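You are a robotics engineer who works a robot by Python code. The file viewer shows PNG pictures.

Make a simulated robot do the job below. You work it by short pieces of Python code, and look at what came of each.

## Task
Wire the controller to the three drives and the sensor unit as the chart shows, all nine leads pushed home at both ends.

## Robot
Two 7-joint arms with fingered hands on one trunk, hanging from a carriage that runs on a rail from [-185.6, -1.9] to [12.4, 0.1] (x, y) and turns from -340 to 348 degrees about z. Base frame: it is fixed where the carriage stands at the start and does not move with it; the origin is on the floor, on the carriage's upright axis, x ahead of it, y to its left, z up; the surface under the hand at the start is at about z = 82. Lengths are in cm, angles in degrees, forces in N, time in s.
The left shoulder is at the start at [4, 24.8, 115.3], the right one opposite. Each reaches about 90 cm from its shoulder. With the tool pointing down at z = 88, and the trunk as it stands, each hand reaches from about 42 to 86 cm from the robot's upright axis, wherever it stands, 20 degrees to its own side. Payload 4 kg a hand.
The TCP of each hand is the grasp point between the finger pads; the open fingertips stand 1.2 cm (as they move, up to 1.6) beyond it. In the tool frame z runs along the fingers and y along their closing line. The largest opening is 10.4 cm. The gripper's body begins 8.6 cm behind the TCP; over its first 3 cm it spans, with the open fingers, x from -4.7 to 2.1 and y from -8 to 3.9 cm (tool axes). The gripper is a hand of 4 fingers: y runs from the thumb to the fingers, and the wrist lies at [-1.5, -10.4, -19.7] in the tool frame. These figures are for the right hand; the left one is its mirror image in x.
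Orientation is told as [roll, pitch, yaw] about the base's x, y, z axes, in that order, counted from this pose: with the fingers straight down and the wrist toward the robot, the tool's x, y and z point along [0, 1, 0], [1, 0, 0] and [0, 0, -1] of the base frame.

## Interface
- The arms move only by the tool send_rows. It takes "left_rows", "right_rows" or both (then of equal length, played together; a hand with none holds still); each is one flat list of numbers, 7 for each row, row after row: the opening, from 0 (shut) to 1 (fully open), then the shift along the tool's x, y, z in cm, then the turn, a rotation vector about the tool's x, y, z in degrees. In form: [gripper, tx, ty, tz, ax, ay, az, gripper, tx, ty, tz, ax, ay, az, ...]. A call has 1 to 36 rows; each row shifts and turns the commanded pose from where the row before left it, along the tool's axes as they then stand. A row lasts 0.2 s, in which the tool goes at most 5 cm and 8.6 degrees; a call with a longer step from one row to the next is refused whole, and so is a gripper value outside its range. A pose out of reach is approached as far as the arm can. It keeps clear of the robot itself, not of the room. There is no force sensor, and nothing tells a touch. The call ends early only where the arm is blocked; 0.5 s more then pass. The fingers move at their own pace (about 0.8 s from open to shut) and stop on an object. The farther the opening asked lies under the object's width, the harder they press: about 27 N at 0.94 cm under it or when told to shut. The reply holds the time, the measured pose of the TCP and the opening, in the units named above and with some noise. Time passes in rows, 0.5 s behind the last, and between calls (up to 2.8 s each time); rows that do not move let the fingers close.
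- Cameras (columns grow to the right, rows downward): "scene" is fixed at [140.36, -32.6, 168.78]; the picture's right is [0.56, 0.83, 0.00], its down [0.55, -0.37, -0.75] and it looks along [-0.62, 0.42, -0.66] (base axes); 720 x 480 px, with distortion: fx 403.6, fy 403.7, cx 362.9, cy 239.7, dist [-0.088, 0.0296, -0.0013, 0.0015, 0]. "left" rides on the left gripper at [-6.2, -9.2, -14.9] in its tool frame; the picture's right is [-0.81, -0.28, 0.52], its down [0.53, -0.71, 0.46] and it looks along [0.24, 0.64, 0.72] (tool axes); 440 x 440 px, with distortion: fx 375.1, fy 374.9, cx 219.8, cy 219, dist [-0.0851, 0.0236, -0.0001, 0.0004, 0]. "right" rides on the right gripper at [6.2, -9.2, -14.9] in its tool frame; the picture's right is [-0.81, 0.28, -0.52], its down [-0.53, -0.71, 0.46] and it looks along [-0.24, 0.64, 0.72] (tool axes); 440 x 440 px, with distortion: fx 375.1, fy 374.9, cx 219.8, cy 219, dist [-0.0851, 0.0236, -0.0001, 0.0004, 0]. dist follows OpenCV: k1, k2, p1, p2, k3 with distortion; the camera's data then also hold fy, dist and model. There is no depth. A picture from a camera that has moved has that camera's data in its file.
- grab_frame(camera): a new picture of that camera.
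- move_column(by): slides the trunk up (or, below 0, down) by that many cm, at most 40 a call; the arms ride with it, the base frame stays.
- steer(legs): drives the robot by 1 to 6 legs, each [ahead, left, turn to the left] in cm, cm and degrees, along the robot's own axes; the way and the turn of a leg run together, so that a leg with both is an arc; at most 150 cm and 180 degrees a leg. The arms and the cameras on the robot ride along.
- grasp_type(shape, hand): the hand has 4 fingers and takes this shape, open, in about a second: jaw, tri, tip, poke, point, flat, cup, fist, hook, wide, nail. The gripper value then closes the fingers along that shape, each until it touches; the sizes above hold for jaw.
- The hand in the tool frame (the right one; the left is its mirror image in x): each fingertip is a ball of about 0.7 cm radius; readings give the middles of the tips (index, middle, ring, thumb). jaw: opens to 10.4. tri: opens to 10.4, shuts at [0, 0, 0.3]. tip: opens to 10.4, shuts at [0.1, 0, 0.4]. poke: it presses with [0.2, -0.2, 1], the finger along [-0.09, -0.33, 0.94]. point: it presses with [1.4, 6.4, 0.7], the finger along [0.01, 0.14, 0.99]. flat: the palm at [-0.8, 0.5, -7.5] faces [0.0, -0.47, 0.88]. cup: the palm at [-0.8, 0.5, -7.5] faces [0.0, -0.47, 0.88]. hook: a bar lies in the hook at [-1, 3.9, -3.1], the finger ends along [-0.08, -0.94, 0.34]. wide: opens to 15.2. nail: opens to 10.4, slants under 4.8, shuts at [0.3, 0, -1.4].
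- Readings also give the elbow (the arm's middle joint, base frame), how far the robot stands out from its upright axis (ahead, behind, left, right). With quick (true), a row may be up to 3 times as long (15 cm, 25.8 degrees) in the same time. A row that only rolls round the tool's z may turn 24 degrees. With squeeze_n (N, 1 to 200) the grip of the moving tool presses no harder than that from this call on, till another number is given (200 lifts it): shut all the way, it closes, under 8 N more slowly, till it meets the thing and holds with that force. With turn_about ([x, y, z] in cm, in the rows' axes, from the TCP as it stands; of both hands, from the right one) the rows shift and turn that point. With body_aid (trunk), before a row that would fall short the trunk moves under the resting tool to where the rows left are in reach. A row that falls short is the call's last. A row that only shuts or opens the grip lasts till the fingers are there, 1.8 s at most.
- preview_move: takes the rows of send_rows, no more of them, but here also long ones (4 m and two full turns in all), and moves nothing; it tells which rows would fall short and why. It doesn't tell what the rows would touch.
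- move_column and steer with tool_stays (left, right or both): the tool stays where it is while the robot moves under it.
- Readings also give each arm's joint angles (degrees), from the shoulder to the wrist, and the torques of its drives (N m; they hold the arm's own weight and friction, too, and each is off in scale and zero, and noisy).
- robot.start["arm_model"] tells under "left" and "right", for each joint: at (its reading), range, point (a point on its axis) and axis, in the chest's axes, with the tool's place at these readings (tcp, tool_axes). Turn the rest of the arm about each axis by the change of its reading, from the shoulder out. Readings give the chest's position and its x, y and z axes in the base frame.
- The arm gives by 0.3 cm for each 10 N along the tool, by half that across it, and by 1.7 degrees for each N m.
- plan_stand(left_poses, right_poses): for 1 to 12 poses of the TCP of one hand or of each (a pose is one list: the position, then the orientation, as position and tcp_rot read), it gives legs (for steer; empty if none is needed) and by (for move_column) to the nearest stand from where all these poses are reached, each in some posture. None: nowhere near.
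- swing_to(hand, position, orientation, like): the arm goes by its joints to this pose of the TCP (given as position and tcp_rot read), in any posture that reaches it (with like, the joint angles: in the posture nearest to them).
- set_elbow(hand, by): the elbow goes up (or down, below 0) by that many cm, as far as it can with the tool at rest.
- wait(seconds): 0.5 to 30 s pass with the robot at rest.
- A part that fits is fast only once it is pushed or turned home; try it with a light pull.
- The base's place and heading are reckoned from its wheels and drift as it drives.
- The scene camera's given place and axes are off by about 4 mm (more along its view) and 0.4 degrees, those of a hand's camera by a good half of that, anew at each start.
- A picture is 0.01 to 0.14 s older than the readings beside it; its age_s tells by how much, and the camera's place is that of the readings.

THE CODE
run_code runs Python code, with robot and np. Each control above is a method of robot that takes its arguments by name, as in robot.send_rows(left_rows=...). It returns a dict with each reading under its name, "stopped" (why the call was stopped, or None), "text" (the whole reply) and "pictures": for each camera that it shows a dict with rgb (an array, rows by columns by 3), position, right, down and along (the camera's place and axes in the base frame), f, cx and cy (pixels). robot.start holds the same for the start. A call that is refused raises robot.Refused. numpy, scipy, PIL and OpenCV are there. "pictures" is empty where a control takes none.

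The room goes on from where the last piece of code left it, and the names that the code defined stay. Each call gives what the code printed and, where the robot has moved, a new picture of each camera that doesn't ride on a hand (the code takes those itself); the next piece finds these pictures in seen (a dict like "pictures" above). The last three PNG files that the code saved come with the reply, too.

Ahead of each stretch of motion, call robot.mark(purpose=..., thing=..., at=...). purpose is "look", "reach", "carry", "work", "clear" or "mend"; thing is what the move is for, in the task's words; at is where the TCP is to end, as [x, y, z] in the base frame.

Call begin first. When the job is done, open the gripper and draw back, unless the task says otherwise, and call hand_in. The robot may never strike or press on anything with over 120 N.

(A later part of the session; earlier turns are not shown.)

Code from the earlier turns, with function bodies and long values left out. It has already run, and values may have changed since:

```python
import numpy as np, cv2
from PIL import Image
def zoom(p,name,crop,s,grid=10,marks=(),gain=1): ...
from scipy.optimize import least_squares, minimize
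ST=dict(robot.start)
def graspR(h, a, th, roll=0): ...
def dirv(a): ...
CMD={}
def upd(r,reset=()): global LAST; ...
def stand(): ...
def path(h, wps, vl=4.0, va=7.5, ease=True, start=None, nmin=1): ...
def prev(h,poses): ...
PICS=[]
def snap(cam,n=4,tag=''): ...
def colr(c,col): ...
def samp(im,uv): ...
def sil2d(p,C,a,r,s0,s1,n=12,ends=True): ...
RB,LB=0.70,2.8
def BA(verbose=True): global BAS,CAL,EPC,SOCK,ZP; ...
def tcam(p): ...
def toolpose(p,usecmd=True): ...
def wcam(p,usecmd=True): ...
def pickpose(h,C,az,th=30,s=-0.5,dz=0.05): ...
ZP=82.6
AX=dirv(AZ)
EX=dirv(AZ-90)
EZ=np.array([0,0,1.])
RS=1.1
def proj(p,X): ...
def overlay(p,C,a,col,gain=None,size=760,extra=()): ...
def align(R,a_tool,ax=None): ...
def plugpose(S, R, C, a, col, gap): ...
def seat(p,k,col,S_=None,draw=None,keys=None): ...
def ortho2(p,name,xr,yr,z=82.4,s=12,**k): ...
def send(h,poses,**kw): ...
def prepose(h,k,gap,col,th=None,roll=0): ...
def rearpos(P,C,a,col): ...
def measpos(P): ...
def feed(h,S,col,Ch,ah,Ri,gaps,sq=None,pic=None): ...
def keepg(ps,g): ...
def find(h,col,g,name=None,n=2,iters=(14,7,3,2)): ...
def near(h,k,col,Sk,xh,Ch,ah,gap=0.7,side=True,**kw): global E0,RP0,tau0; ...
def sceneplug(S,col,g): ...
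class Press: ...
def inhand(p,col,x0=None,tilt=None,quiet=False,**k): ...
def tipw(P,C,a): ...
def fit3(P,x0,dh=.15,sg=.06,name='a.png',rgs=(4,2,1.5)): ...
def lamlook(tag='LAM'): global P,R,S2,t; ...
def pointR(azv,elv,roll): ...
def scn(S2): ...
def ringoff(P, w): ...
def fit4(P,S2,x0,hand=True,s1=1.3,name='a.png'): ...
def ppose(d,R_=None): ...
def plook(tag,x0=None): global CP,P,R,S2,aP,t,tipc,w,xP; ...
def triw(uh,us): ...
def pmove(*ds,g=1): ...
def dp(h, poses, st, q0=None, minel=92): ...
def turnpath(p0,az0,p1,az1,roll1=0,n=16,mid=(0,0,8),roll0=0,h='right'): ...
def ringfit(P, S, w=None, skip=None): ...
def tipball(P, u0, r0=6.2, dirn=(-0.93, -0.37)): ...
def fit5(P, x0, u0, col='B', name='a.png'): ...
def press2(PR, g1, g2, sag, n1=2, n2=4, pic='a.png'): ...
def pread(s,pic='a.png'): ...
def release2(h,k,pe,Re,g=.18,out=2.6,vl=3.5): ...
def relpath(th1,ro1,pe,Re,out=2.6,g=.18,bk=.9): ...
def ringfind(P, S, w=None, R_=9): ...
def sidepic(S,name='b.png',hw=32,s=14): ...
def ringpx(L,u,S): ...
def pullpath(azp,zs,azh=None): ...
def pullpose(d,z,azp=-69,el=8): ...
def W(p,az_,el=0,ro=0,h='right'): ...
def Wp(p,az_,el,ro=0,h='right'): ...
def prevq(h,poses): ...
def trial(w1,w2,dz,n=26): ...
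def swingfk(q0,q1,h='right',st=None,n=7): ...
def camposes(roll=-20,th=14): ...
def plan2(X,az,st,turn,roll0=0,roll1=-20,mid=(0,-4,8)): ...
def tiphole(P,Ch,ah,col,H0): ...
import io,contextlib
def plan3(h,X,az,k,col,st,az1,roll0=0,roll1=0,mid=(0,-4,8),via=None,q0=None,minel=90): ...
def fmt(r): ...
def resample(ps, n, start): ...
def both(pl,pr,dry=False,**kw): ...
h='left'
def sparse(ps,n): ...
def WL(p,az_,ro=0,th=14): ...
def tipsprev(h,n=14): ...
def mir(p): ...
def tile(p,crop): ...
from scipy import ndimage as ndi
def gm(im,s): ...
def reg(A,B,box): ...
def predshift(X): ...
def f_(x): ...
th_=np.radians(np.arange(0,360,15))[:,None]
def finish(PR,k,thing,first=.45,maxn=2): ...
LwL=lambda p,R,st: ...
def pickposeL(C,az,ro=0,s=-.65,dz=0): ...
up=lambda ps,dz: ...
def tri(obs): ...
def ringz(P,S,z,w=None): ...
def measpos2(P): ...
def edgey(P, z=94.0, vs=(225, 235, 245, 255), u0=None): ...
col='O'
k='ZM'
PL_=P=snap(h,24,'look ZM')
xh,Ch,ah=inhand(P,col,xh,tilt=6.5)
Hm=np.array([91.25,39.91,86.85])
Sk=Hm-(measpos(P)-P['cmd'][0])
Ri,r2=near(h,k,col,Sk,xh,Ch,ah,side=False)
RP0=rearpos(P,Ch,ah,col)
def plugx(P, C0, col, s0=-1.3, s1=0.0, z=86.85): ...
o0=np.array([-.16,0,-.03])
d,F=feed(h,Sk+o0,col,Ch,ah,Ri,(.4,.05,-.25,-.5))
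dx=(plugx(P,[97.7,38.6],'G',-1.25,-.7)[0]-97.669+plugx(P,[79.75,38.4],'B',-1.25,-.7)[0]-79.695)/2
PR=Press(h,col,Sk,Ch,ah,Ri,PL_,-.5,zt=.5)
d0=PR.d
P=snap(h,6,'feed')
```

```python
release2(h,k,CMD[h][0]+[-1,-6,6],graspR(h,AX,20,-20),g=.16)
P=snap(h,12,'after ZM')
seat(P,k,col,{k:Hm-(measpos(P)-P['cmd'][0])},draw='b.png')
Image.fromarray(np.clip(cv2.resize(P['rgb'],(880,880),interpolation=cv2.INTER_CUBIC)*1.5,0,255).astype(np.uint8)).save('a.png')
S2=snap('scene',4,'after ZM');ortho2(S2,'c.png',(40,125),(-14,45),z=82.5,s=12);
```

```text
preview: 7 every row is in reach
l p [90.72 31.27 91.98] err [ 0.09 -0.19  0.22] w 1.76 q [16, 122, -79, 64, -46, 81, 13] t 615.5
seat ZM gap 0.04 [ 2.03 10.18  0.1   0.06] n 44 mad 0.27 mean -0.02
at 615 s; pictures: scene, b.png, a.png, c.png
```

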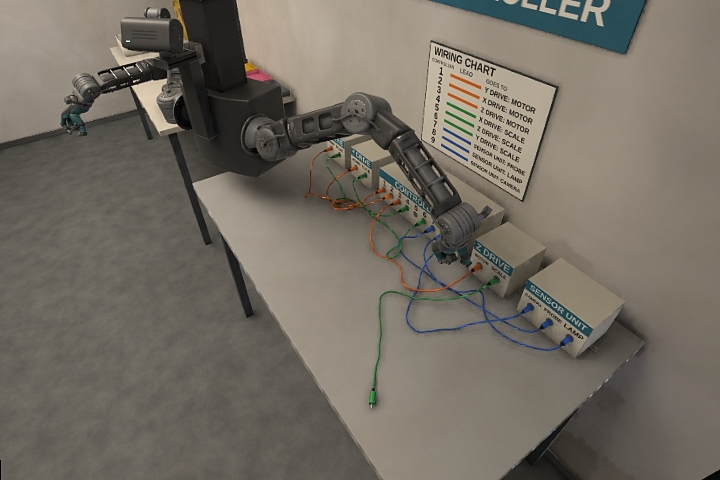

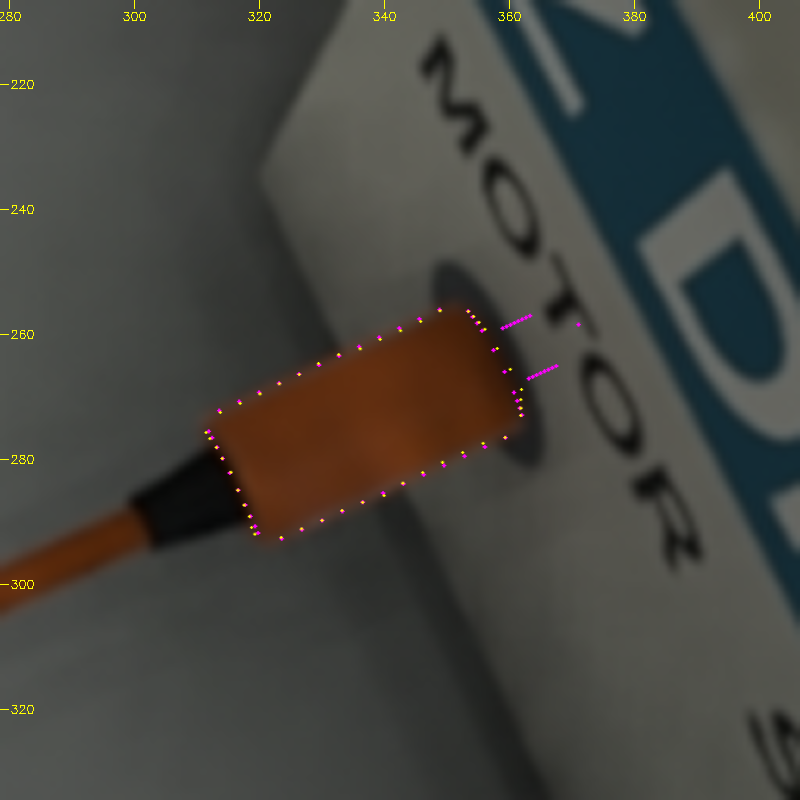

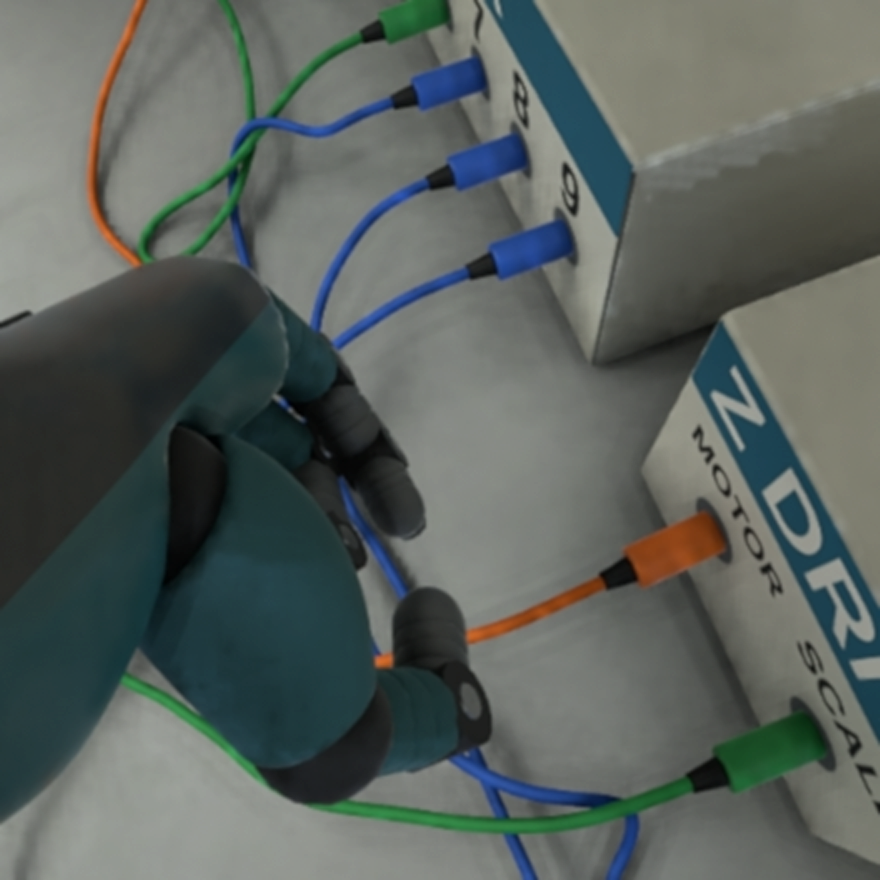

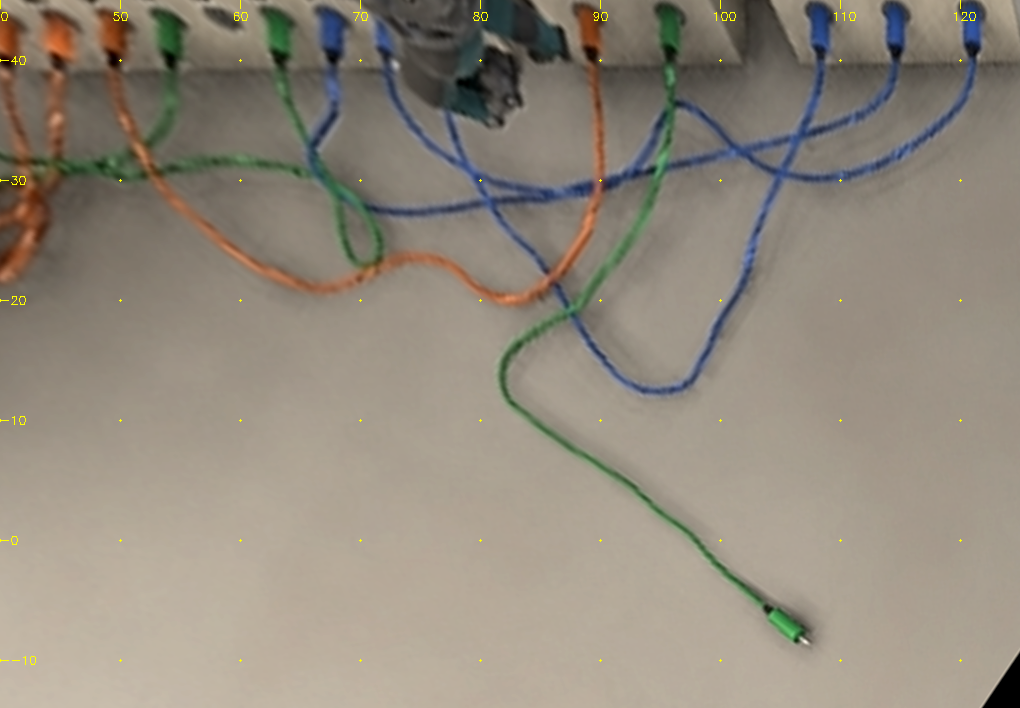

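```python
def seat2(P,S,col,z=86.85,draw=False):
    # ring from its uncovered outline, plug's rear face along the axis: protrusion in cm
    w=wcam(P,False);X=np.array([S[0],S[1],z]);th=np.radians(np.arange(0,360,6))[:,None]
    ring=lambda x,t:np.array([x[0],x[1],z])+RS*(np.cos(t)*EX+np.sin(t)*EZ)
    v=w['position']-X;v-=(v@AX)*AX;v/=np.linalg.norm(v);lat=np.cross(AX,v);d=np.cos(th)*EX+np.sin(th)*EZ
    keep=(d@v>-.1)|(np.abs(d@lat)>.86);t=th[keep];x=X[:2].copy()
    g=dict(w);lum=P['rgb'].astype(float).mean(2)
    for rg in (5,2.5,1.5):
        U=proj(w,ring(x,t));Tn=proj(w,ring(x,t+.01))-U;N=np.c_[Tn[:,1],-Tn[:,0]];N/=np.linalg.norm(N,axis=1)[:,None];N*=np.sign(((U-proj(w,np.r_[x,z]))*N).sum(1))[:,None]
        ss=np.arange(-rg,rg+.01,.1);pts=U[:,None]+ss[None,:,None]*N[:,None];f=lambda q:ndi.map_coordinates(lum,[q[...,1],q[...,0]],order=3,prefilter=False)
        gr=f(pts+.6*N[:,None])-f(pts-.6*N[:,None]);E=U+ss[gr.argmax(1)][:,None]*N
        r=least_squares(lambda x:((E-proj(w,ring(x,t)))*N).sum(1),x,loss='cauchy',f_scale=max(.3,rg/4));x=r.x
    H=np.r_[x,z];C=H-1.4*AX;q=dict(w);P2=dict(P)
    ss=np.arange(.6,-1.0,-.01);out=[];im=P['rgb'].astype(float)
    for a in np.radians([-50,-40,-30,-20,0,20,30,40,50]):
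        pts=proj(w,C+(-1.4+ss)[:,None]*AX+.68*(np.cos(a)*v+np.sin(a)*lat));c=samp(im,pts);kk=colr(c,col)*(c.sum(1)+40);top=np.median(kk[:25]);j=np.where(kk<.5*top)[0];j=j[j>10]
        if len(j): out.append(2.8-ss[j[0]])
    return H,np.median(out),np.std(out),np.median(np.abs(r.fun))
P=snap(h,24,'after ZM')
for k_,c_,S_ in (('ZM','O',(91.28,39.95)),('ZS','G',(97.7,40.02)),('C9','B',(79.72,39.8)),('C8','B',(75.4,39.76))): print(k_,seat2(P,S_,c_))
for tag,k_,c_,S_ in (('after ZS','ZS','G',(97.77,40.1)),('after C3','C3','O',(53.82,39.5)),('after C3','C2','O',(49.5,39.46)),('after C3','C4','G',(58.14,39.55)),('after C9','C9','B',(79.66,39.8)),('after CAM','CAM','B',(109.68,40.04))):
    p=[q for q in PICS if q['tag']==tag and q['cam']!='scene'][-1];print(tag,k_,seat2(p,S_,c_))
Image.fromarray(np.hstack([zoom(P,None,(300,240,380,305),7,gain=2.6,grid=0),zoom(P,None,(345,340,425,405),7,gain=2.6,grid=0)])).save('a.png')
```

```text
ZM (array([91.32, 39.86, 86.85]), np.float64(2.9300000000000006), np.float64(0.02871743996293357), np.float64(0.006160470762854535))
ZS (array([97.75, 39.93, 86.85]), np.float64(2.9000000000000004), np.float64(0.008164965809277266), np.float64(0.0033509089917164374))
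C9 (array([79.7 , 39.72, 86.85]), np.float64(2.9000000000000004), np.float64(0.0068493488921877975), np.float64(0.04989880014118127))
C8 (array([75.42, 39.67, 86.85]), np.float64(2.9100000000000006), np.float64(0.009162456945817007), np.float64(0.08789534403949806))
after ZS ZS (array([97.78, 40.1 , 86.85]), np.float64(2.8800000000000003), np.float64(0.01617802197617893), np.float64(0.050001581634621005))
after C3 C3 (array([53.8 , 39.53, 86.85]), np.float64(2.8800000000000003), np.float64(0.010540925533894654), np.float64(0.08771701844984937))
after C3 C2 (array([49.48, 39.48, 86.85]), np.float64(3.0200000000000005), np.float64(0.06182412330330476), np.float64(0.004338834527534172))
after C3 C4 (array([58.1 , 39.59, 86.85]), np.float64(2.9500000000000006), np.float64(0.036548631563107864), np.float64(0.09364631026591957))
after C9 C9 (array([79.78, 39.75, 86.85]), np.float64(2.8900000000000006), np.float64(0.021602468994692862), np.float64(0.09475123266389268))
after CAM CAM (array([109.58,  40.08,  86.85]), np.float64(2.9000000000000004), np.float64(0.016329931618554526), np.float64(0.017937075731875397))
at 615 s; pictures: a.png
```

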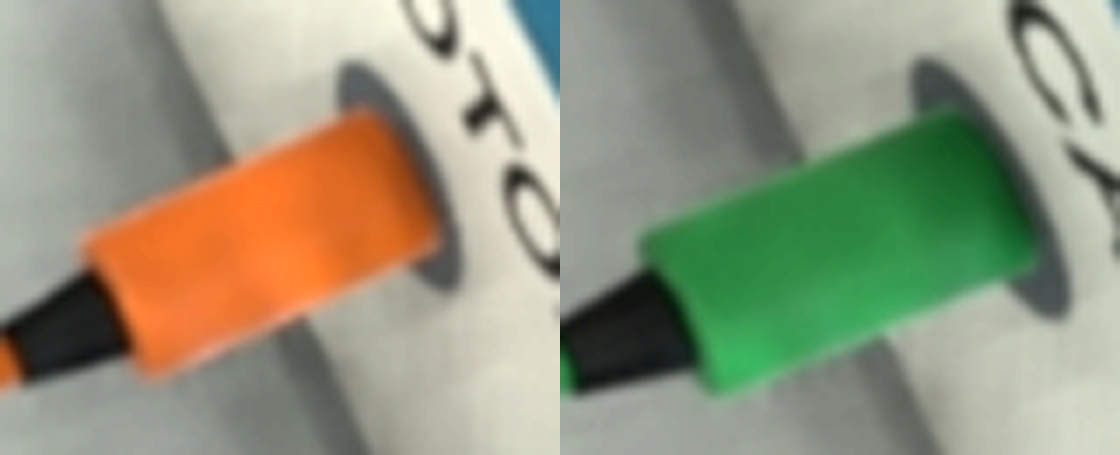

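```python
col='G';k='C5';az=-42;X=sceneplug(S2,'G',[105.5,-7])
pp,Rg=pickpose(h,[X[0],X[1],ZP],az,th=14,s=-.65,dz=0)
pe,Re=prepose(h,k,3.5,col,14,roll=-4)
RA={'cw':[WL((92,22,95),130,-10),WL((97,8,94),220,0),WL((103,-3,89),290),(pp+[0,0,3],Rg,0)],
    'ccw':[WL((96,18,94),45,-12),WL((102,1,90),-20,-2),(pp+[0,0,3],Rg,0)]}
CA={'cw':[WL((98,-9,88),-85),WL((80,-3,91),-160),WL((67,13,92.5),-228),(pe+[0,-5,3],Re,0),(pe,Re,0)],
    'ccw':[WL((99,-4,89),-15),WL((82,6,93),35),WL((67,17,93),78),(pe+[0,-5,3],Re,0),(pe,Re,0)]}
for nm in ('cw','ccw'):
    psr=path(h,RA[nm],vl=4.4,va=8);pc=path(h,CA[nm],start=(pp+[0,0,3],Rg))
    for dz in (0,6,10):
        print(nm,dz,len(psr),len(pc),prevq(h,sparse(psr,12)+[(pp,Rg,0)]+up(sparse(pc,20)+[(pe+AX*6.6,Re,0)],-dz)))
    with contextlib.redirect_stdout(io.StringIO()): r_=dp(h,[(p,R) for p,R,g in sparse(psr,10)+sparse(pc,12)+[(pe+AX*6.6,Re,0)]],stand(),q0=np.array(ST['left_joint angles']),minel=92)
    print(np.round(r_[0]).astype(int)[[4,9,13,16,19,21,22]])
```

```text
scene [105.4   -7.05  82.56]
cw 0 30 33 row 11, (row 11: joint 2, 7 at its end (1 is at the shoulder); short by 2.9 cm
cw 6 30 33 row 11, (row 11: joint 2, 7 at its end (1 is at the shoulder); short by 2.9 cm
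cw 10 30 33 row 11, (row 11: joint 2, 7 at its end (1 is at the shoulder); short by 2.9 cm
[[  -1  119  -74   55   25   71   95  150   28]
 [ -42  121  -14   67   95  -47  120  140   24]
 [ 116   17  107  103  109   74   88 -140   40]
 [ 141   26  106  106   60   84   41 -165   29]
 [ 135   26   96  116   28   77  -18 -155   28]
 [ 133   41   91  115   24   53  -46 -150   29]
 [ 133   51   85  107   27   55  -54 -145   37]]
ccw 0 18 22 row 30, (row 30: joint 2 at its end (1 is at the shoulder); short by 2.0 cm an
ccw 6 18 22 ok
ccw 10 18 22 ok
[[   7  117  -46   72  -76   85  -24  120   30]
 [  60   18   72   67  -67  -65   45  -65   41]
 [  73    4   76   90 -107  -85   83  -80   27]
 [  82    0   85  109 -123  -90  102  -95   23]
 [  87   20   93  123 -123  -85  108 -105   21]
 [  82   37  101  115 -117  -79  105 -105   29]
 [  81   48  103  107 -117  -76  102 -105   37]]
at 615 s; pictures: scene
```

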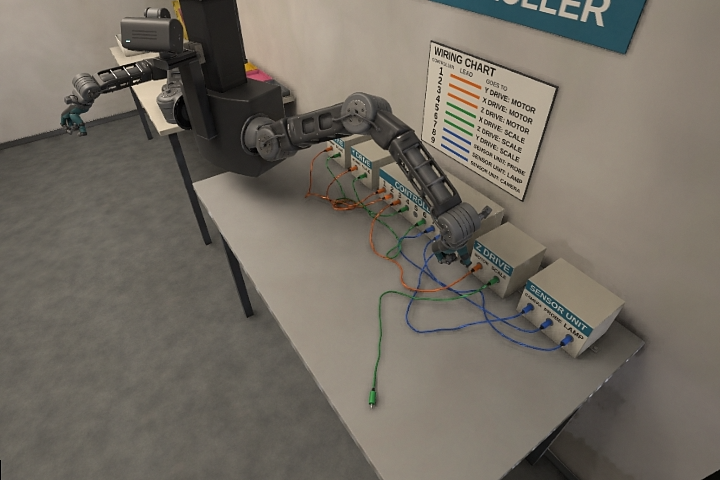

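```python
p0,R0_=CMD[h];found=[]
rng=np.random.default_rng(3)
for i in range(14):
    DZ=10
    a=np.array([88,20,99])+rng.uniform(-1,1,3)*[6,5,2];b=np.array([96,3,93])+rng.uniform(-1,1,3)*[6,6,2]
    r1,r2_=rng.uniform(-15,5),rng.uniform(-12,12)
    wr=[WL(a,150,r1),WL(b,250,r2_),(pp+[0,0,3],Rg,0)]
    psr=path(h,wr,vl=4.4,va=8,start=(p0+[0,0,DZ],R0_));pc=path(h,CA['cw'],start=(pp+[0,0,3],Rg))
    t=prevq(h,up(sparse(psr,16)+[(pp,Rg,0)]+sparse(pc,17)+[(pe+AX*6.6,Re,0)],-DZ));print(i,np.round(a),np.round(b),round(r1),round(r2_),t)
    if t=='ok': found.append(wr)
```

```text
0 [ 83.  17. 100.] [97. -2. 93.] -5 -8 row 15, (row 15: joint 1, 7 at its end (1 is at the shoulder); short by 2.3 cm
1 [91. 16. 99.] [96.  2. 93.] 0 11 ok
2 [ 85.  21. 100.] [94. -3. 95.] -9 -4 row 16, (row 16: joint 1 at its end (1 is at the shoulder); short by 0.3 cm an
3 [93. 21. 99.] [99. -3. 94.] -8 -10 row 15, (row 15: joint 1, 2, 7 at its end (1 is at the shoulder); short by 2.7
4 [90. 24. 98.] [98.  1. 94.] -1 -7 row 4, 1(row 4: joint 6 at its end (1 is at the shoulder); short by 1.2 cm and
5 [ 92.  22. 100.] [100.   2.  94.] 3 -10 row 3, 4(row 3: joint 6 at its end (1 is at the shoulder); short by 0.9 cm and
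6 [92. 19. 99.] [92.  5. 92.] 2 -5 row 3, 4(row 3: joint 6 at its end (1 is at the shoulder); short by 1.2 cm and
7 [89. 19. 99.] [92. -1. 94.] 0 2 ok
8 [ 93.  17. 100.] [92.  9. 93.] -3 11 row 4, 5(row 4: joint 6 at its end (1 is at the shoulder); short by 2.7 cm and
9 [91. 23. 97.] [94. -2. 92.] -11 9 ok
10 [84. 18. 99.] [100.   9.  94.] -11 1 row 16, (row 16: joint 1 at its end (1 is at the shoulder); short by 0.3 cm an
11 [ 90.  16. 100.] [94.  4. 94.] -2 1 ok
12 [89. 17. 99.] [92.  3. 93.] 0 -3 ok
13 [82. 20. 98.] [99.  2. 93.] 3 -3 row 15, (row 15: joint 1, 7 at its end (1 is at the shoulder); short by 2.0 cm
at 615 s; pictures: scene
```

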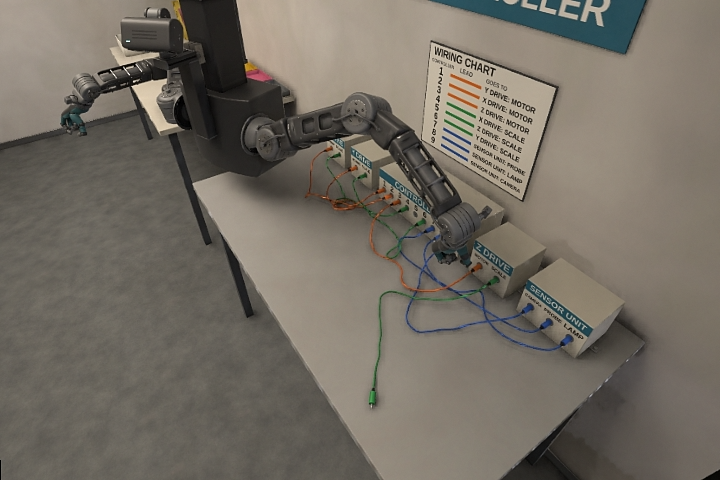

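```python
robot.mark(purpose='reach',thing='free plug of green lead 5',at=pp.tolist())
r=robot.move_column(by=10);upd(r,['left','right']);print(stand(),ST['left_position'])
best=None
for wr in found:
    psr=keepg(path(h,wr,vl=4.4,va=8.3),.23);pc=path(h,CA['cw'],start=(pp+[0,0,3],Rg))
    R2=graspR(h,dirv(az+6),14)
    t1=prevq(h,psr+[(pp+[.4,0,0],R2,0)]+sparse(pc,35-len(psr)));t2=prevq(h,sparse(psr,12)+[(pp,Rg,0)]+sparse(pc,21)+[(pe+AX*6.6,Re,0)]);print(len(psr),t1,t2)
    if t1=='ok' and t2=='ok' and best is None: best=psr
if best:
    send(h,best);print(ST['left_elbow'],stand());C_,az,n=find(h,col,[X[0],X[1],az],'b.png',n=6)
```

```text
(12.13, 0.08, np.float64(-67.44845184580454), 121.77) [90.79, 31.53, 101.87]
29 ok ok
29 ok ok
29 ok ok
29 ok ok
29 ok ok
l p [105.14  -6.52  84.16] err [0.08 0.14 0.01] w 2.48 q [56, 78, -80, 58, 54, -62, 118] t 623.6
[68.29, 10.61, 116.84] (12.13, 0.09, np.float64(-67.44845184580454), 121.78)
plug [105.2   -7.07 -39.44] n 35 mad 0.19 mean -0.03
at 624 s; pictures: scene, b.png
```

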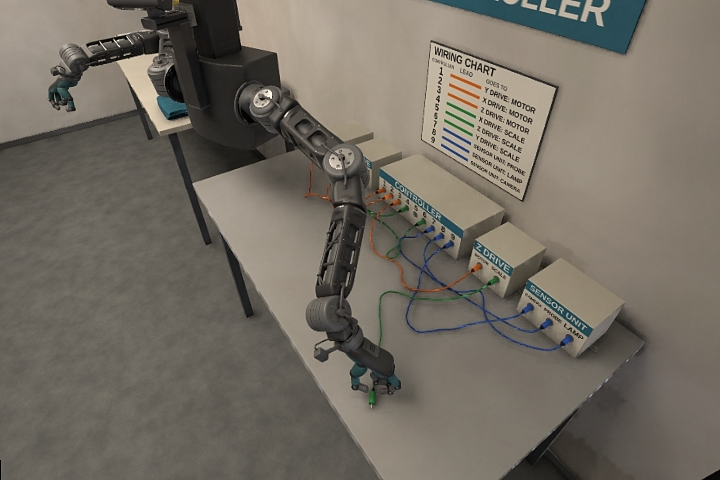

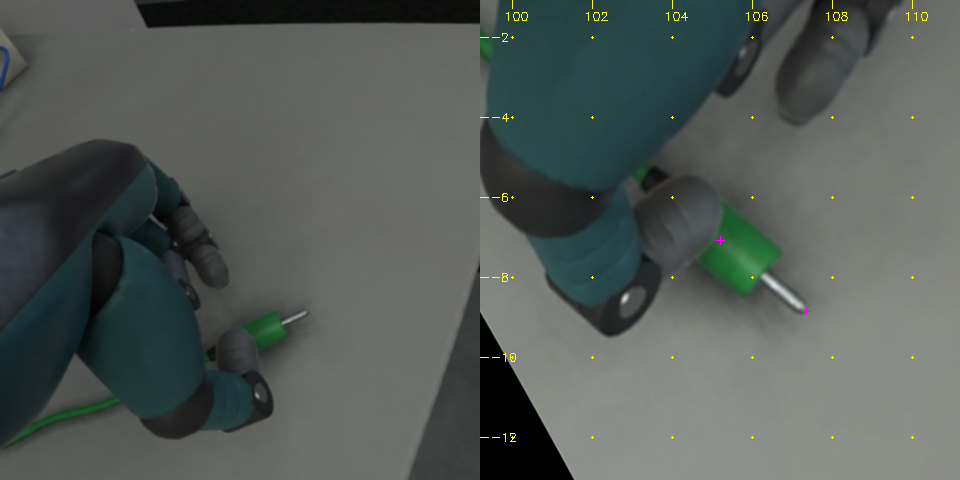

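```python
pp,Rg=pickpose(h,C_,az,th=14,s=-.65,dz=0)
pc=path(h,CA['cw'],start=(pp+[0,0,3],Rg));ok=prevq(h,[(pp,Rg,0)]+pc+[(pe+AX*6.6,Re,0)]);print(len(pc),ok)
if ok=='ok':
    send(h,path(h,[(pp+[0,0,1.6],Rg,.23),(pp,Rg,.23)],vl=1.6))
    send(h,[(pp,Rg,0.0)],squeeze_n=7)
    if ST['left_gripper_width']<1.55:
        robot.mark(purpose='carry',thing='free plug of green lead 5 to controller socket 5',at=(pp+[0,0,3]).tolist())
        send(h,path(h,[(pp+[0,0,3],Rg,0)],vl=1.0))
    P=snap(h,12,'lift');xh,Ch,ah=inhand(P,col,tilt=3)
    Image.fromarray(np.hstack([cv2.resize(P['rgb'],(532,532)),cv2.resize(overlay(tcam(P),Ch,ah,col),(760,532))])).save('a.png')
```

```text
34 ok
l p [105.1   -6.59  81.32] err [0.26 0.1  0.17] w 2.51 q [53, 74, -81, 53, 54, -61, 120] t 624.6
l p [105.11  -6.56  81.35] err [0.27 0.13 0.2 ] w 0.86 q [53, 74, -81, 53, 54, -61, 120] t 626.1
l p [105.01  -6.52  84.32] err [0.17 0.17 0.17] w 0.86 q [55, 77, -79, 57, 54, -64, 119] t 627.5
inhand [-0.65 -0.05 -1.13 14.08 -0.62 -0.3  -0.19] face 3.3 sd 0.2 n 66 rim 1 tip 1 mad 0.20 alts [(np.float64(3.3), np.float64(1.15))] pin [-3.36 -0.08 -0.45] sep 2.54 d 0.22
at 628 s; pictures: scene, a.png
```

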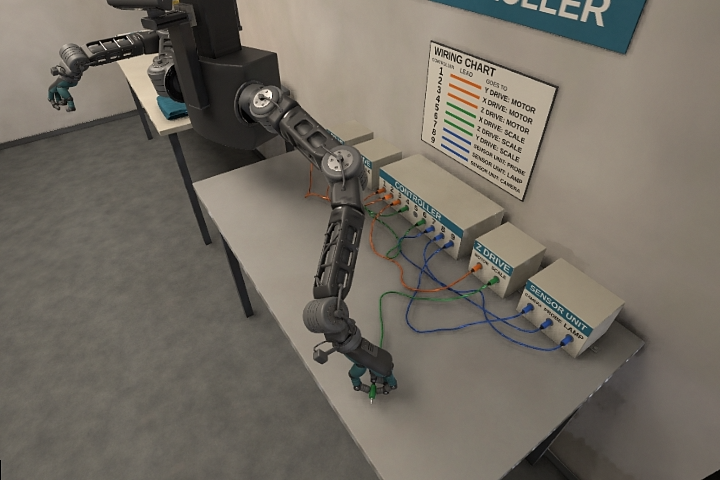

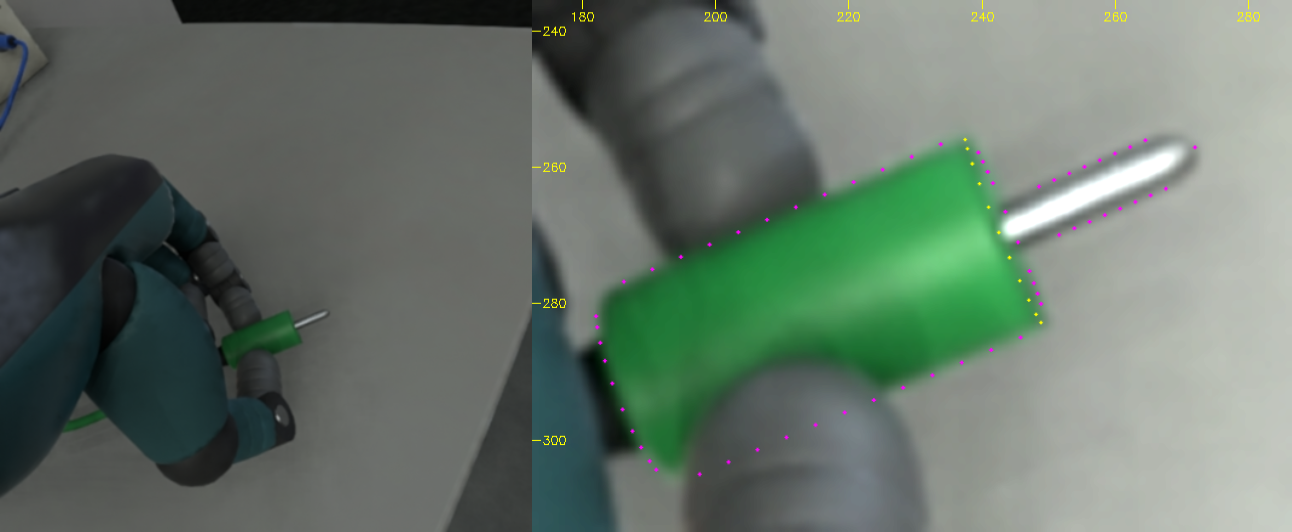

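```python
pe2=pe+[0,0,.5]
w=[WL((98,-8,88),-85),WL((81,-1,91),-160),WL((67,13,92.5),-228),(pe2+[0,-5,3],Re,0),(pe2,Re,0)]
ps=keepg(path(h,w,vl=3.4,va=7.8),0)
robot.mark(purpose='carry',thing='free plug of green lead 5 to controller socket 5',at=pe2.tolist())
if prev(h,ps+[(pe+AX*6.6,Re,0)]): send(h,ps,squeeze_n=10)
print(ST['left_elbow'],stand())
S=snap('scene',3,'pre C5'); ortho2(S,'c.png',(40,125),(-14,45),z=82.5,s=12)
PL_=P=snap(h,24,'look C5');xh,Ch,ah=inhand(P,col,xh);Hm,sd,n=ringfind(P,SOCK[k]+[-.2,-.15,.1]);print(Hm,Hm-SOCK[k],sd,n,ringz(P,Hm,86.85),measpos(P)-P['cmd'][0])
Image.fromarray(np.hstack([np.clip(cv2.resize(P['rgb'],(532,532))*1.4,0,255).astype(np.uint8),cv2.resize(overlay(tcam(P),Ch,ah,col),(760,532))])).save('a.png')
zoom(P,'b.png',(222,238,278,292),14,gain=2.0,grid=5);
```

```text
preview: 34 every row is in reach
l p [62.84 32.96 86.35] err [ 0.05 -0.05 -0.05] w 0.84 q [60, 140, -117, 109, 106, -76, -151] t 634.6
[49.81, 33.78, 132.37] (12.09, 0.09, np.float64(-67.44845184580454), 122.05)
(raw face 8.9 rim 1) inhand [-0.65 -0.09 -1.09  9.96 -2.4  -0.34 -0.04] face 7.7 sd 0.2 n 45 rim 1 tip 1 mad 0.25 alts [(np.float64(7.7), np.float64(1.56))] pin [-3.4  -0.21 -0.6 ] sep 2.47 d 0.25
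[62.49 39.62 86.82] [-0.17 -0.12  0.07] [0.03 0.01 0.05] 48 (array([62.5 , 39.61, 86.85]), np.float64(1.0983773664921705), np.float64(0.08702277970039363)) [ 0.04 -0.16  0.08]
at 635 s; pictures: scene, c.png, a.png, b.png
```

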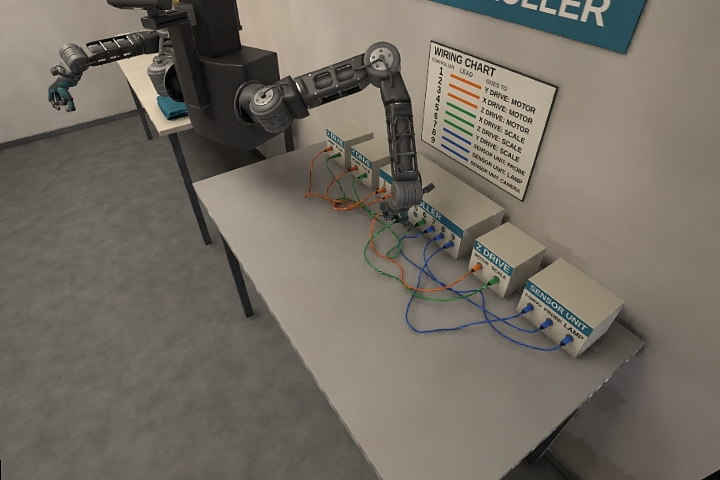

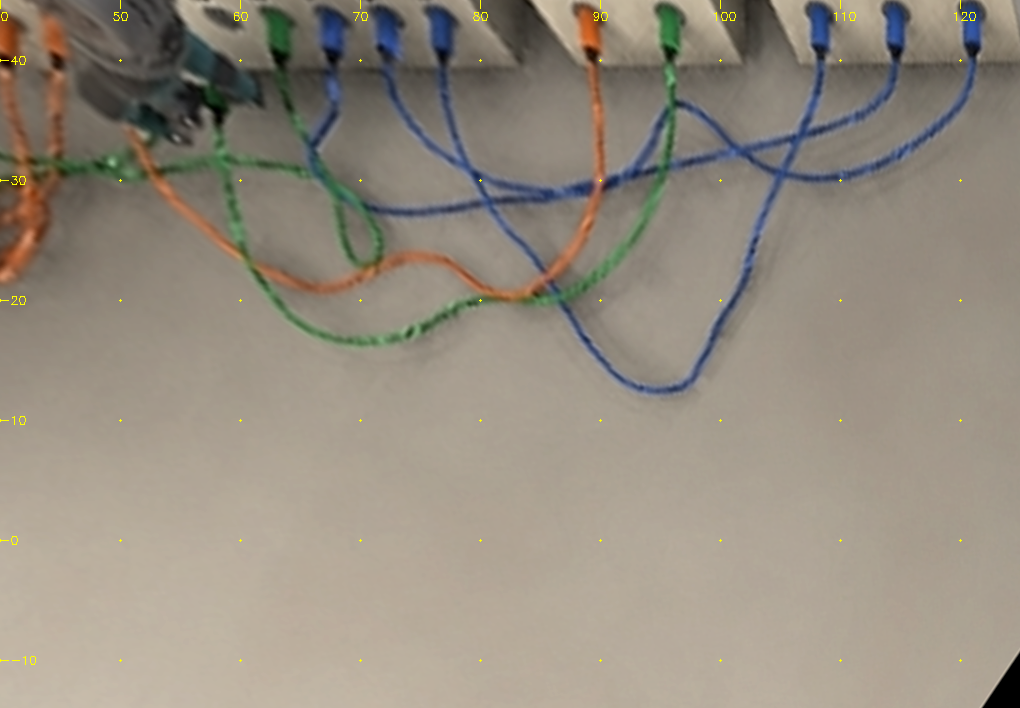

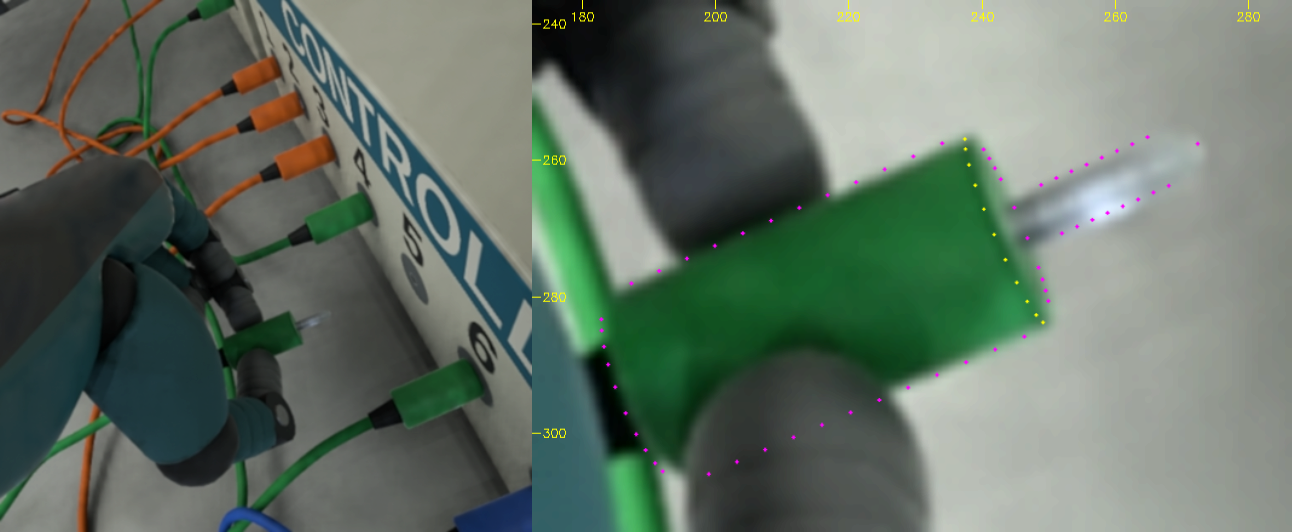

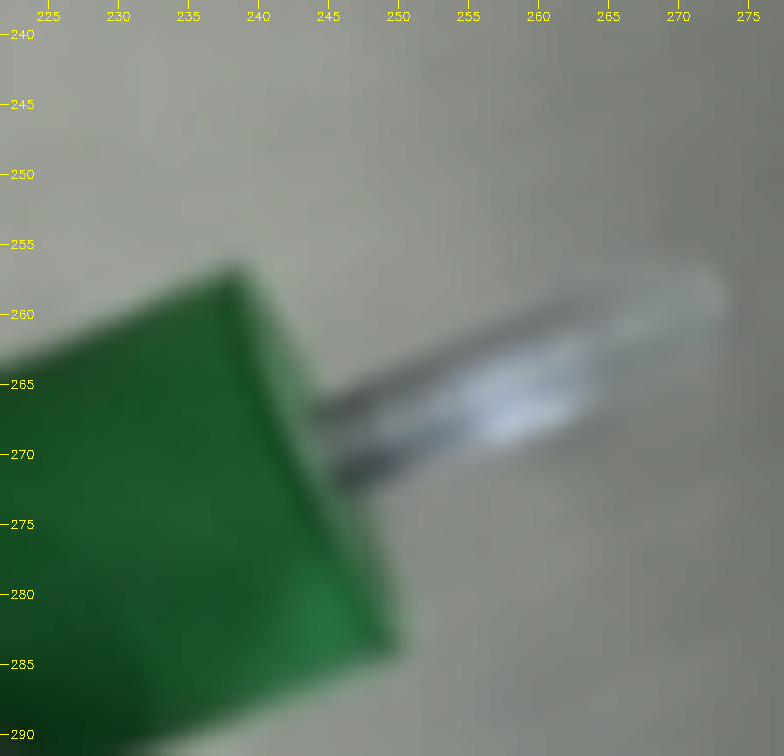

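```python
xh,Ch,ah=inhand(P,col,xh,tilt=5.3);print(proj(tcam(P),Ch+ah*2.8),proj(tcam(P),Ch+ah*1.4))
Hm=np.array([62.5,39.61,86.84]);Sk=Hm-(measpos(P)-P['cmd'][0])
ref=lambda p:(plugx(p,[58.18,38.15],'G',-1.25,-.6)[0],plugx(p,[66.82,38.25],'G',-1.25,-.6)[0])
r0=ref(P);print(r0)
Rt=align(CMD[h][1],ah);print(prevq(h,[(plugpose(Sk,Rt,Ch,ah,col,g),Rt,0) for g in (1.7,.7,-.5,-2,-3.3)]))
robot.mark(purpose='carry',thing='green lead 5 into controller socket 5',at=plugpose(Sk,Rt,Ch,ah,col,0).tolist())
Ri,r2=near(h,k,col,Sk,xh,Ch,ah,side=False)
P=snap(h,20,'near C5');RP0=rearpos(P,Ch,ah,col);print('RP0',RP0,ref(P))
tip=measpos(P)+toolpose(P,False)[1]@(Ch+ah*2.8);print('tip-hole',tip-Hm)
w_=wcam(P,False);zoom(P,'b.png',(190,205,320,305),8,gain=2.0,grid=20,marks=[proj(w_,Hm),proj(w_,Hm-.7*AX),proj(w_,Hm-2*AX),tuple(proj(w_,tip))+((0,255,255),)]+list(proj(w_,Hm+RS*(np.cos(th_[::3])*EX+np.sin(th_[::3])*EZ))));
```

```text
inhand [-0.53 -0.09 -0.98 12.48 -1.71  0.57 -3.78] face 5.4 sd 0.2 n 37 rim 1 tip 1 mad 0.22 alts [(np.float64(5.4), np.float64(1.98))] pin [-3.26 -0.17 -0.37] sep 2.47 d 0.37
[271.49 260.47] [243.37 272.31]
(np.float64(58.256), np.float64(66.893))
ok
l p [62.39 35.89 85.64] err [-0.1  -0.07 -0.05] w 0.83 q [59, 140, -120, 105, 110, -72, -157] t 635.5
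(raw face 8.5 rim 1) inhand [-0.6  -0.09 -1.08 11.43 -3.69 -0.44  1.06] face 7.2 sd 0.2 n 47 rim 1 tip 1 mad 0.28 alts [(np.float64(7.2), np.float64(1.55))] pin [-3.34 -0.27 -0.53] sep 2.34 d 0.23
err look [ 0.04 -0.16  0.08] near [-0.02 -0.04 -0.07] pin moved (base) [0.08 0.04 0.17]
RP0 0.02999999999999947 (np.float64(58.166), np.float64(66.737))
tip-hole [-0.08 -0.58 -0.14]
at 636 s; pictures: scene, a.png, b.png
```

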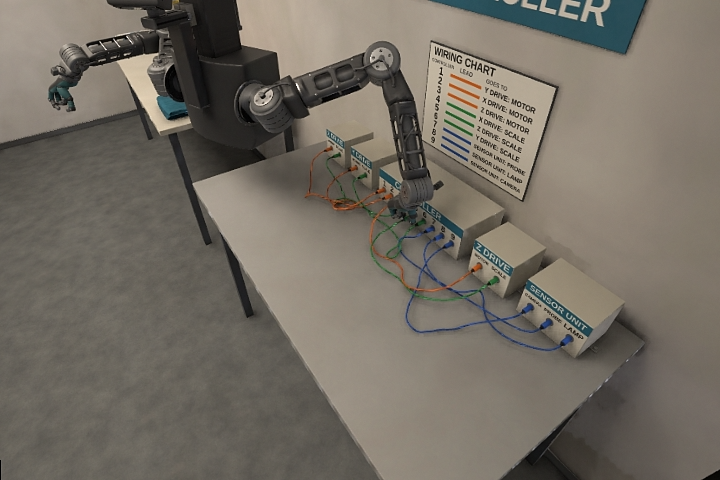

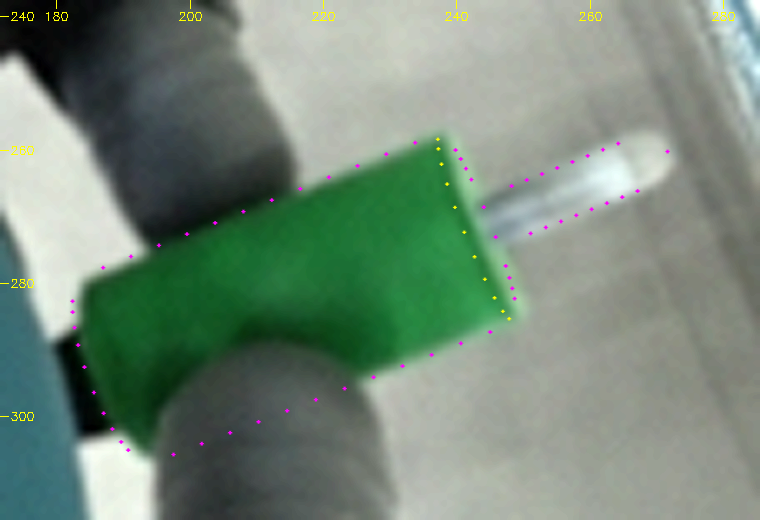

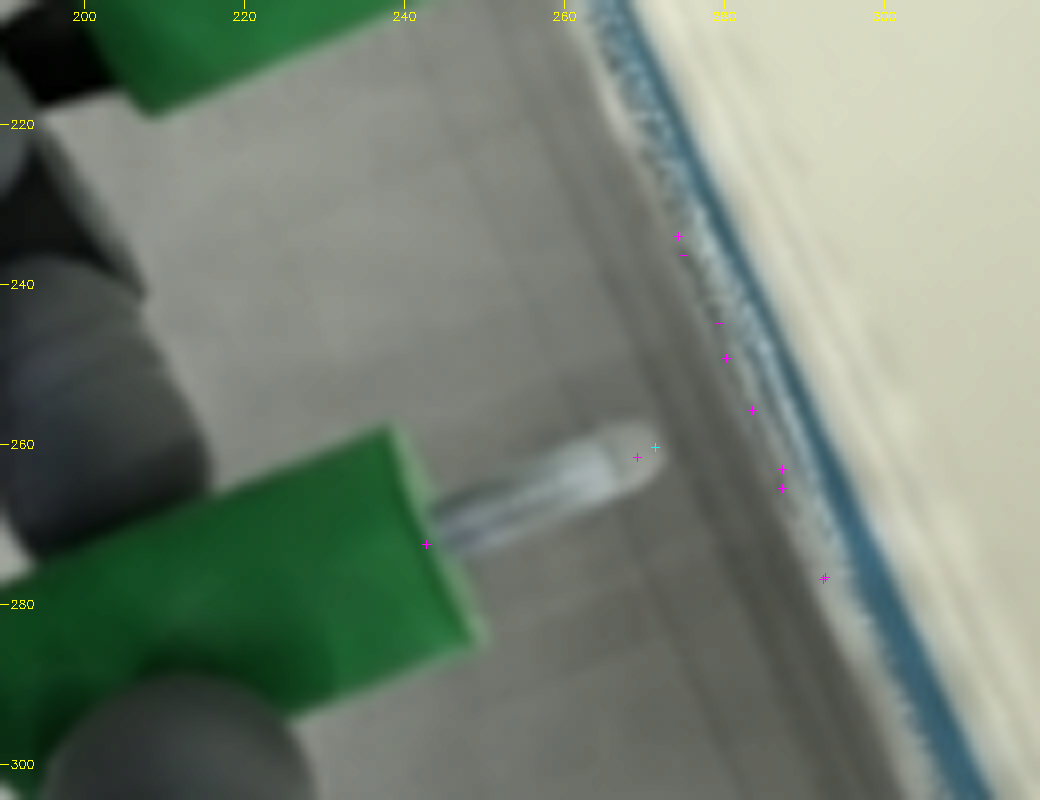

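```python
xh2,Ch2,ah2=inhand(P,col,r2[0],tilt=5.7);print(proj(tcam(P),Ch2+ah2*2.8),proj(tcam(P),Ch2+ah2*1.4))
tip=measpos(P)+toolpose(P,False)[1]@(Ch2+ah2*2.8);print('tip-hole',tip-Hm)
zoom(P,'a.png',(258,222,310,286),14,gain=1.9,grid=5)
g_=P['rgb'].astype(float).mean(2)
p0_=np.array([283.5,255.7]);t_=np.array([18.3,42.7]);t_/=np.linalg.norm(t_);n_=np.array([t_[1],-t_[0]])
ss=np.arange(-34,35,2.);cs=np.arange(-4,3.1,1.)
M=np.array([[ndi.map_coordinates(g_,(p0_+s*t_+c*n_)[::-1,None],order=1)[0] for c in cs] for s in ss])
for s,m in zip(ss,M): print('%4d'%s,np.round(m).astype(int))
ends=proj(w_,Hm+RS*(np.cos(np.radians(np.arange(0,360,3)))[:,None]*EX+np.sin(np.radians(np.arange(0,360,3)))[:,None]*EZ));s_=(ends-p0_)@t_;print('model ring s',s_.min(),s_.max())
for p in (PL_,P): print([plugx(p,[x_,y_],c_,-1.25,-.5)[0] for x_,y_,c_ in ((49.55,38.1,'O'),(53.87,38.1,'O'),(58.18,38.15,'G'),(66.82,38.25,'G'))])
```

```text
inhand [-0.59 -0.08 -1.08 12.64 -3.09 -0.28  1.88] face 5.9 sd 0.2 n 48 rim 1 tip 1 mad 0.26 alts [(np.float64(5.9), np.float64(1.77))] pin [-3.32 -0.23 -0.47] sep 2.34 d 0.23
[272.15 260.11] [243.6  271.39]
tip-hole [-0.03 -0.55 -0.03]
 -34 [56 58 63 67 62 59 64 62]
 -32 [55 57 61 68 66 60 66 71]
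 -30 [55 57 61 65 64 64 65 68]
 -28 [54 54 58 62 60 60 61 64]
 -26 [54 56 59 63 61 61 66 72]
 -24 [55 57 60 62 62 64 70 80]
 -22 [55 57 59 57 58 68 76 82]
 -20 [53 55 59 56 53 63 77 85]
 -18 [51 55 59 59 55 59 72 81]
 -16 [51 54 57 57 53 61 72 78]
 -14 [49 52 57 60 54 61 74 75]
 -12 [48 50 57 59 53 61 69 72]
 -10 [47 51 56 56 56 60 65 69]
  -8 [47 50 54 55 59 67 66 69]
  -6 [46 49 54 55 59 70 64 59]
  -4 [45 48 54 54 58 71 66 63]
  -2 [44 48 54 56 63 68 60 60]
   0 [44 48 54 57 59 63 59 60]
   2 [43 46 53 56 57 64 62 64]
   4 [43 45 50 54 58 69 64 65]
   6 [42 45 50 54 59 67 64 67]
   8 [41 45 52 55 58 65 65 67]
  10 [41 44 49 52 57 66 67 68]
  12 [42 45 51 56 62 71 71 71]
  14 [41 44 53 61 64 73 76 78]
  16 [40 42 53 65 71 75 75 77]
  18 [39 43 54 65 72 76 74 72]
  20 [39 42 51 62 71 76 79 78]
  22 [39 43 53 65 73 77 76 71]
  24 [39 43 54 70 77 78 75 67]
  26 [39 43 55 72 78 78 71 60]
  28 [40 43 55 71 80 81 75 64]
  30 [39 42 53 69 79 82 80 73]
  32 [39 42 52 67 76 79 76 66]
  34 [39 41 49 63 71 73 70 61]
model ring s -24.31512427631161 24.886712590242308
[np.float64(49.476), np.float64(53.812), np.float64(58.257), np.float64(66.899)]
[np.float64(49.426), np.float64(53.739), np.float64(58.164), np.float64(66.737)]
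at 636 s; pictures: a.png
```

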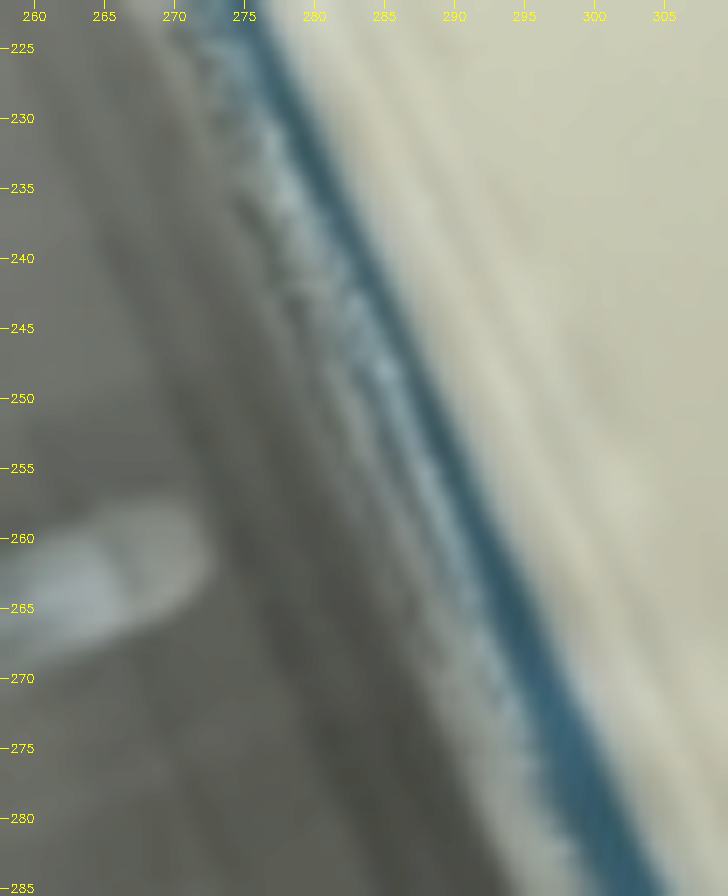

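```python
xh,Ch,ah=xh2,Ch2,ah2;RP0=rearpos(P,Ch,ah,col)
Sk=CMD[h][0]+Ri@(Ch+ah*2.8)+.58*AX;Ri=align(Ri,ah);o0=np.array([-.14,0,.02]);E0=measpos(P)-P['cmd'][0];E0[1]=-.08
H2=Hm+[-.15,0,-.05];refn=np.array(ref(P))
robot.mark(purpose='work',thing='push green lead 5 home in controller socket 5',at=plugpose(Sk,Ri,Ch,ah,col,-1.4).tolist())
d,F=feed(h,Sk+o0,col,Ch,ah,Ri,(.4,.1,-.22,-.5));print(d,F)
P=snap(h,8,'feed');zoom(P,'b.png',(160,200,300,320),7,gain=2.0,grid=20,marks=list(sil2d(tcam(P),Ch,ah,RB,-LB/2,LB/2)[0]))
dx=(np.array(ref(P))-refn);print('dx',dx)
PR=Press(h,col,Sk,Ch,ah,Ri,PL_,-.5,zt=.3);PR.Sm=H2+[dx.mean(),0,0];PR.o=o0;PR.e=PR.lat(P);print(PR.e, rearpos(P,Ch,ah,col)-RP0)
print('tip-hole',measpos(P)+toolpose(P,False)[1]@(Ch+ah*2.8)-PR.Sm)
```

```text
l p [62.52 36.77 85.64] err [ 0.1  -0.27 -0.07] w 0.83 q [59, 140, -121, 103, 110, -72, -158] t 636.8
force [-0.4 -3.2  0.8] cmd depth 0.50 lag -0.18 shift -0.04 -> depth 0.28 of 1.40
0.27928526487809546 -3.1794406924663066
dx [0.09 0.07]
[ 0.06  0.   -0.05] -0.040000000000000036
tip-hole [0.06 0.31 0.03]
at 637 s; pictures: scene, b.png
```

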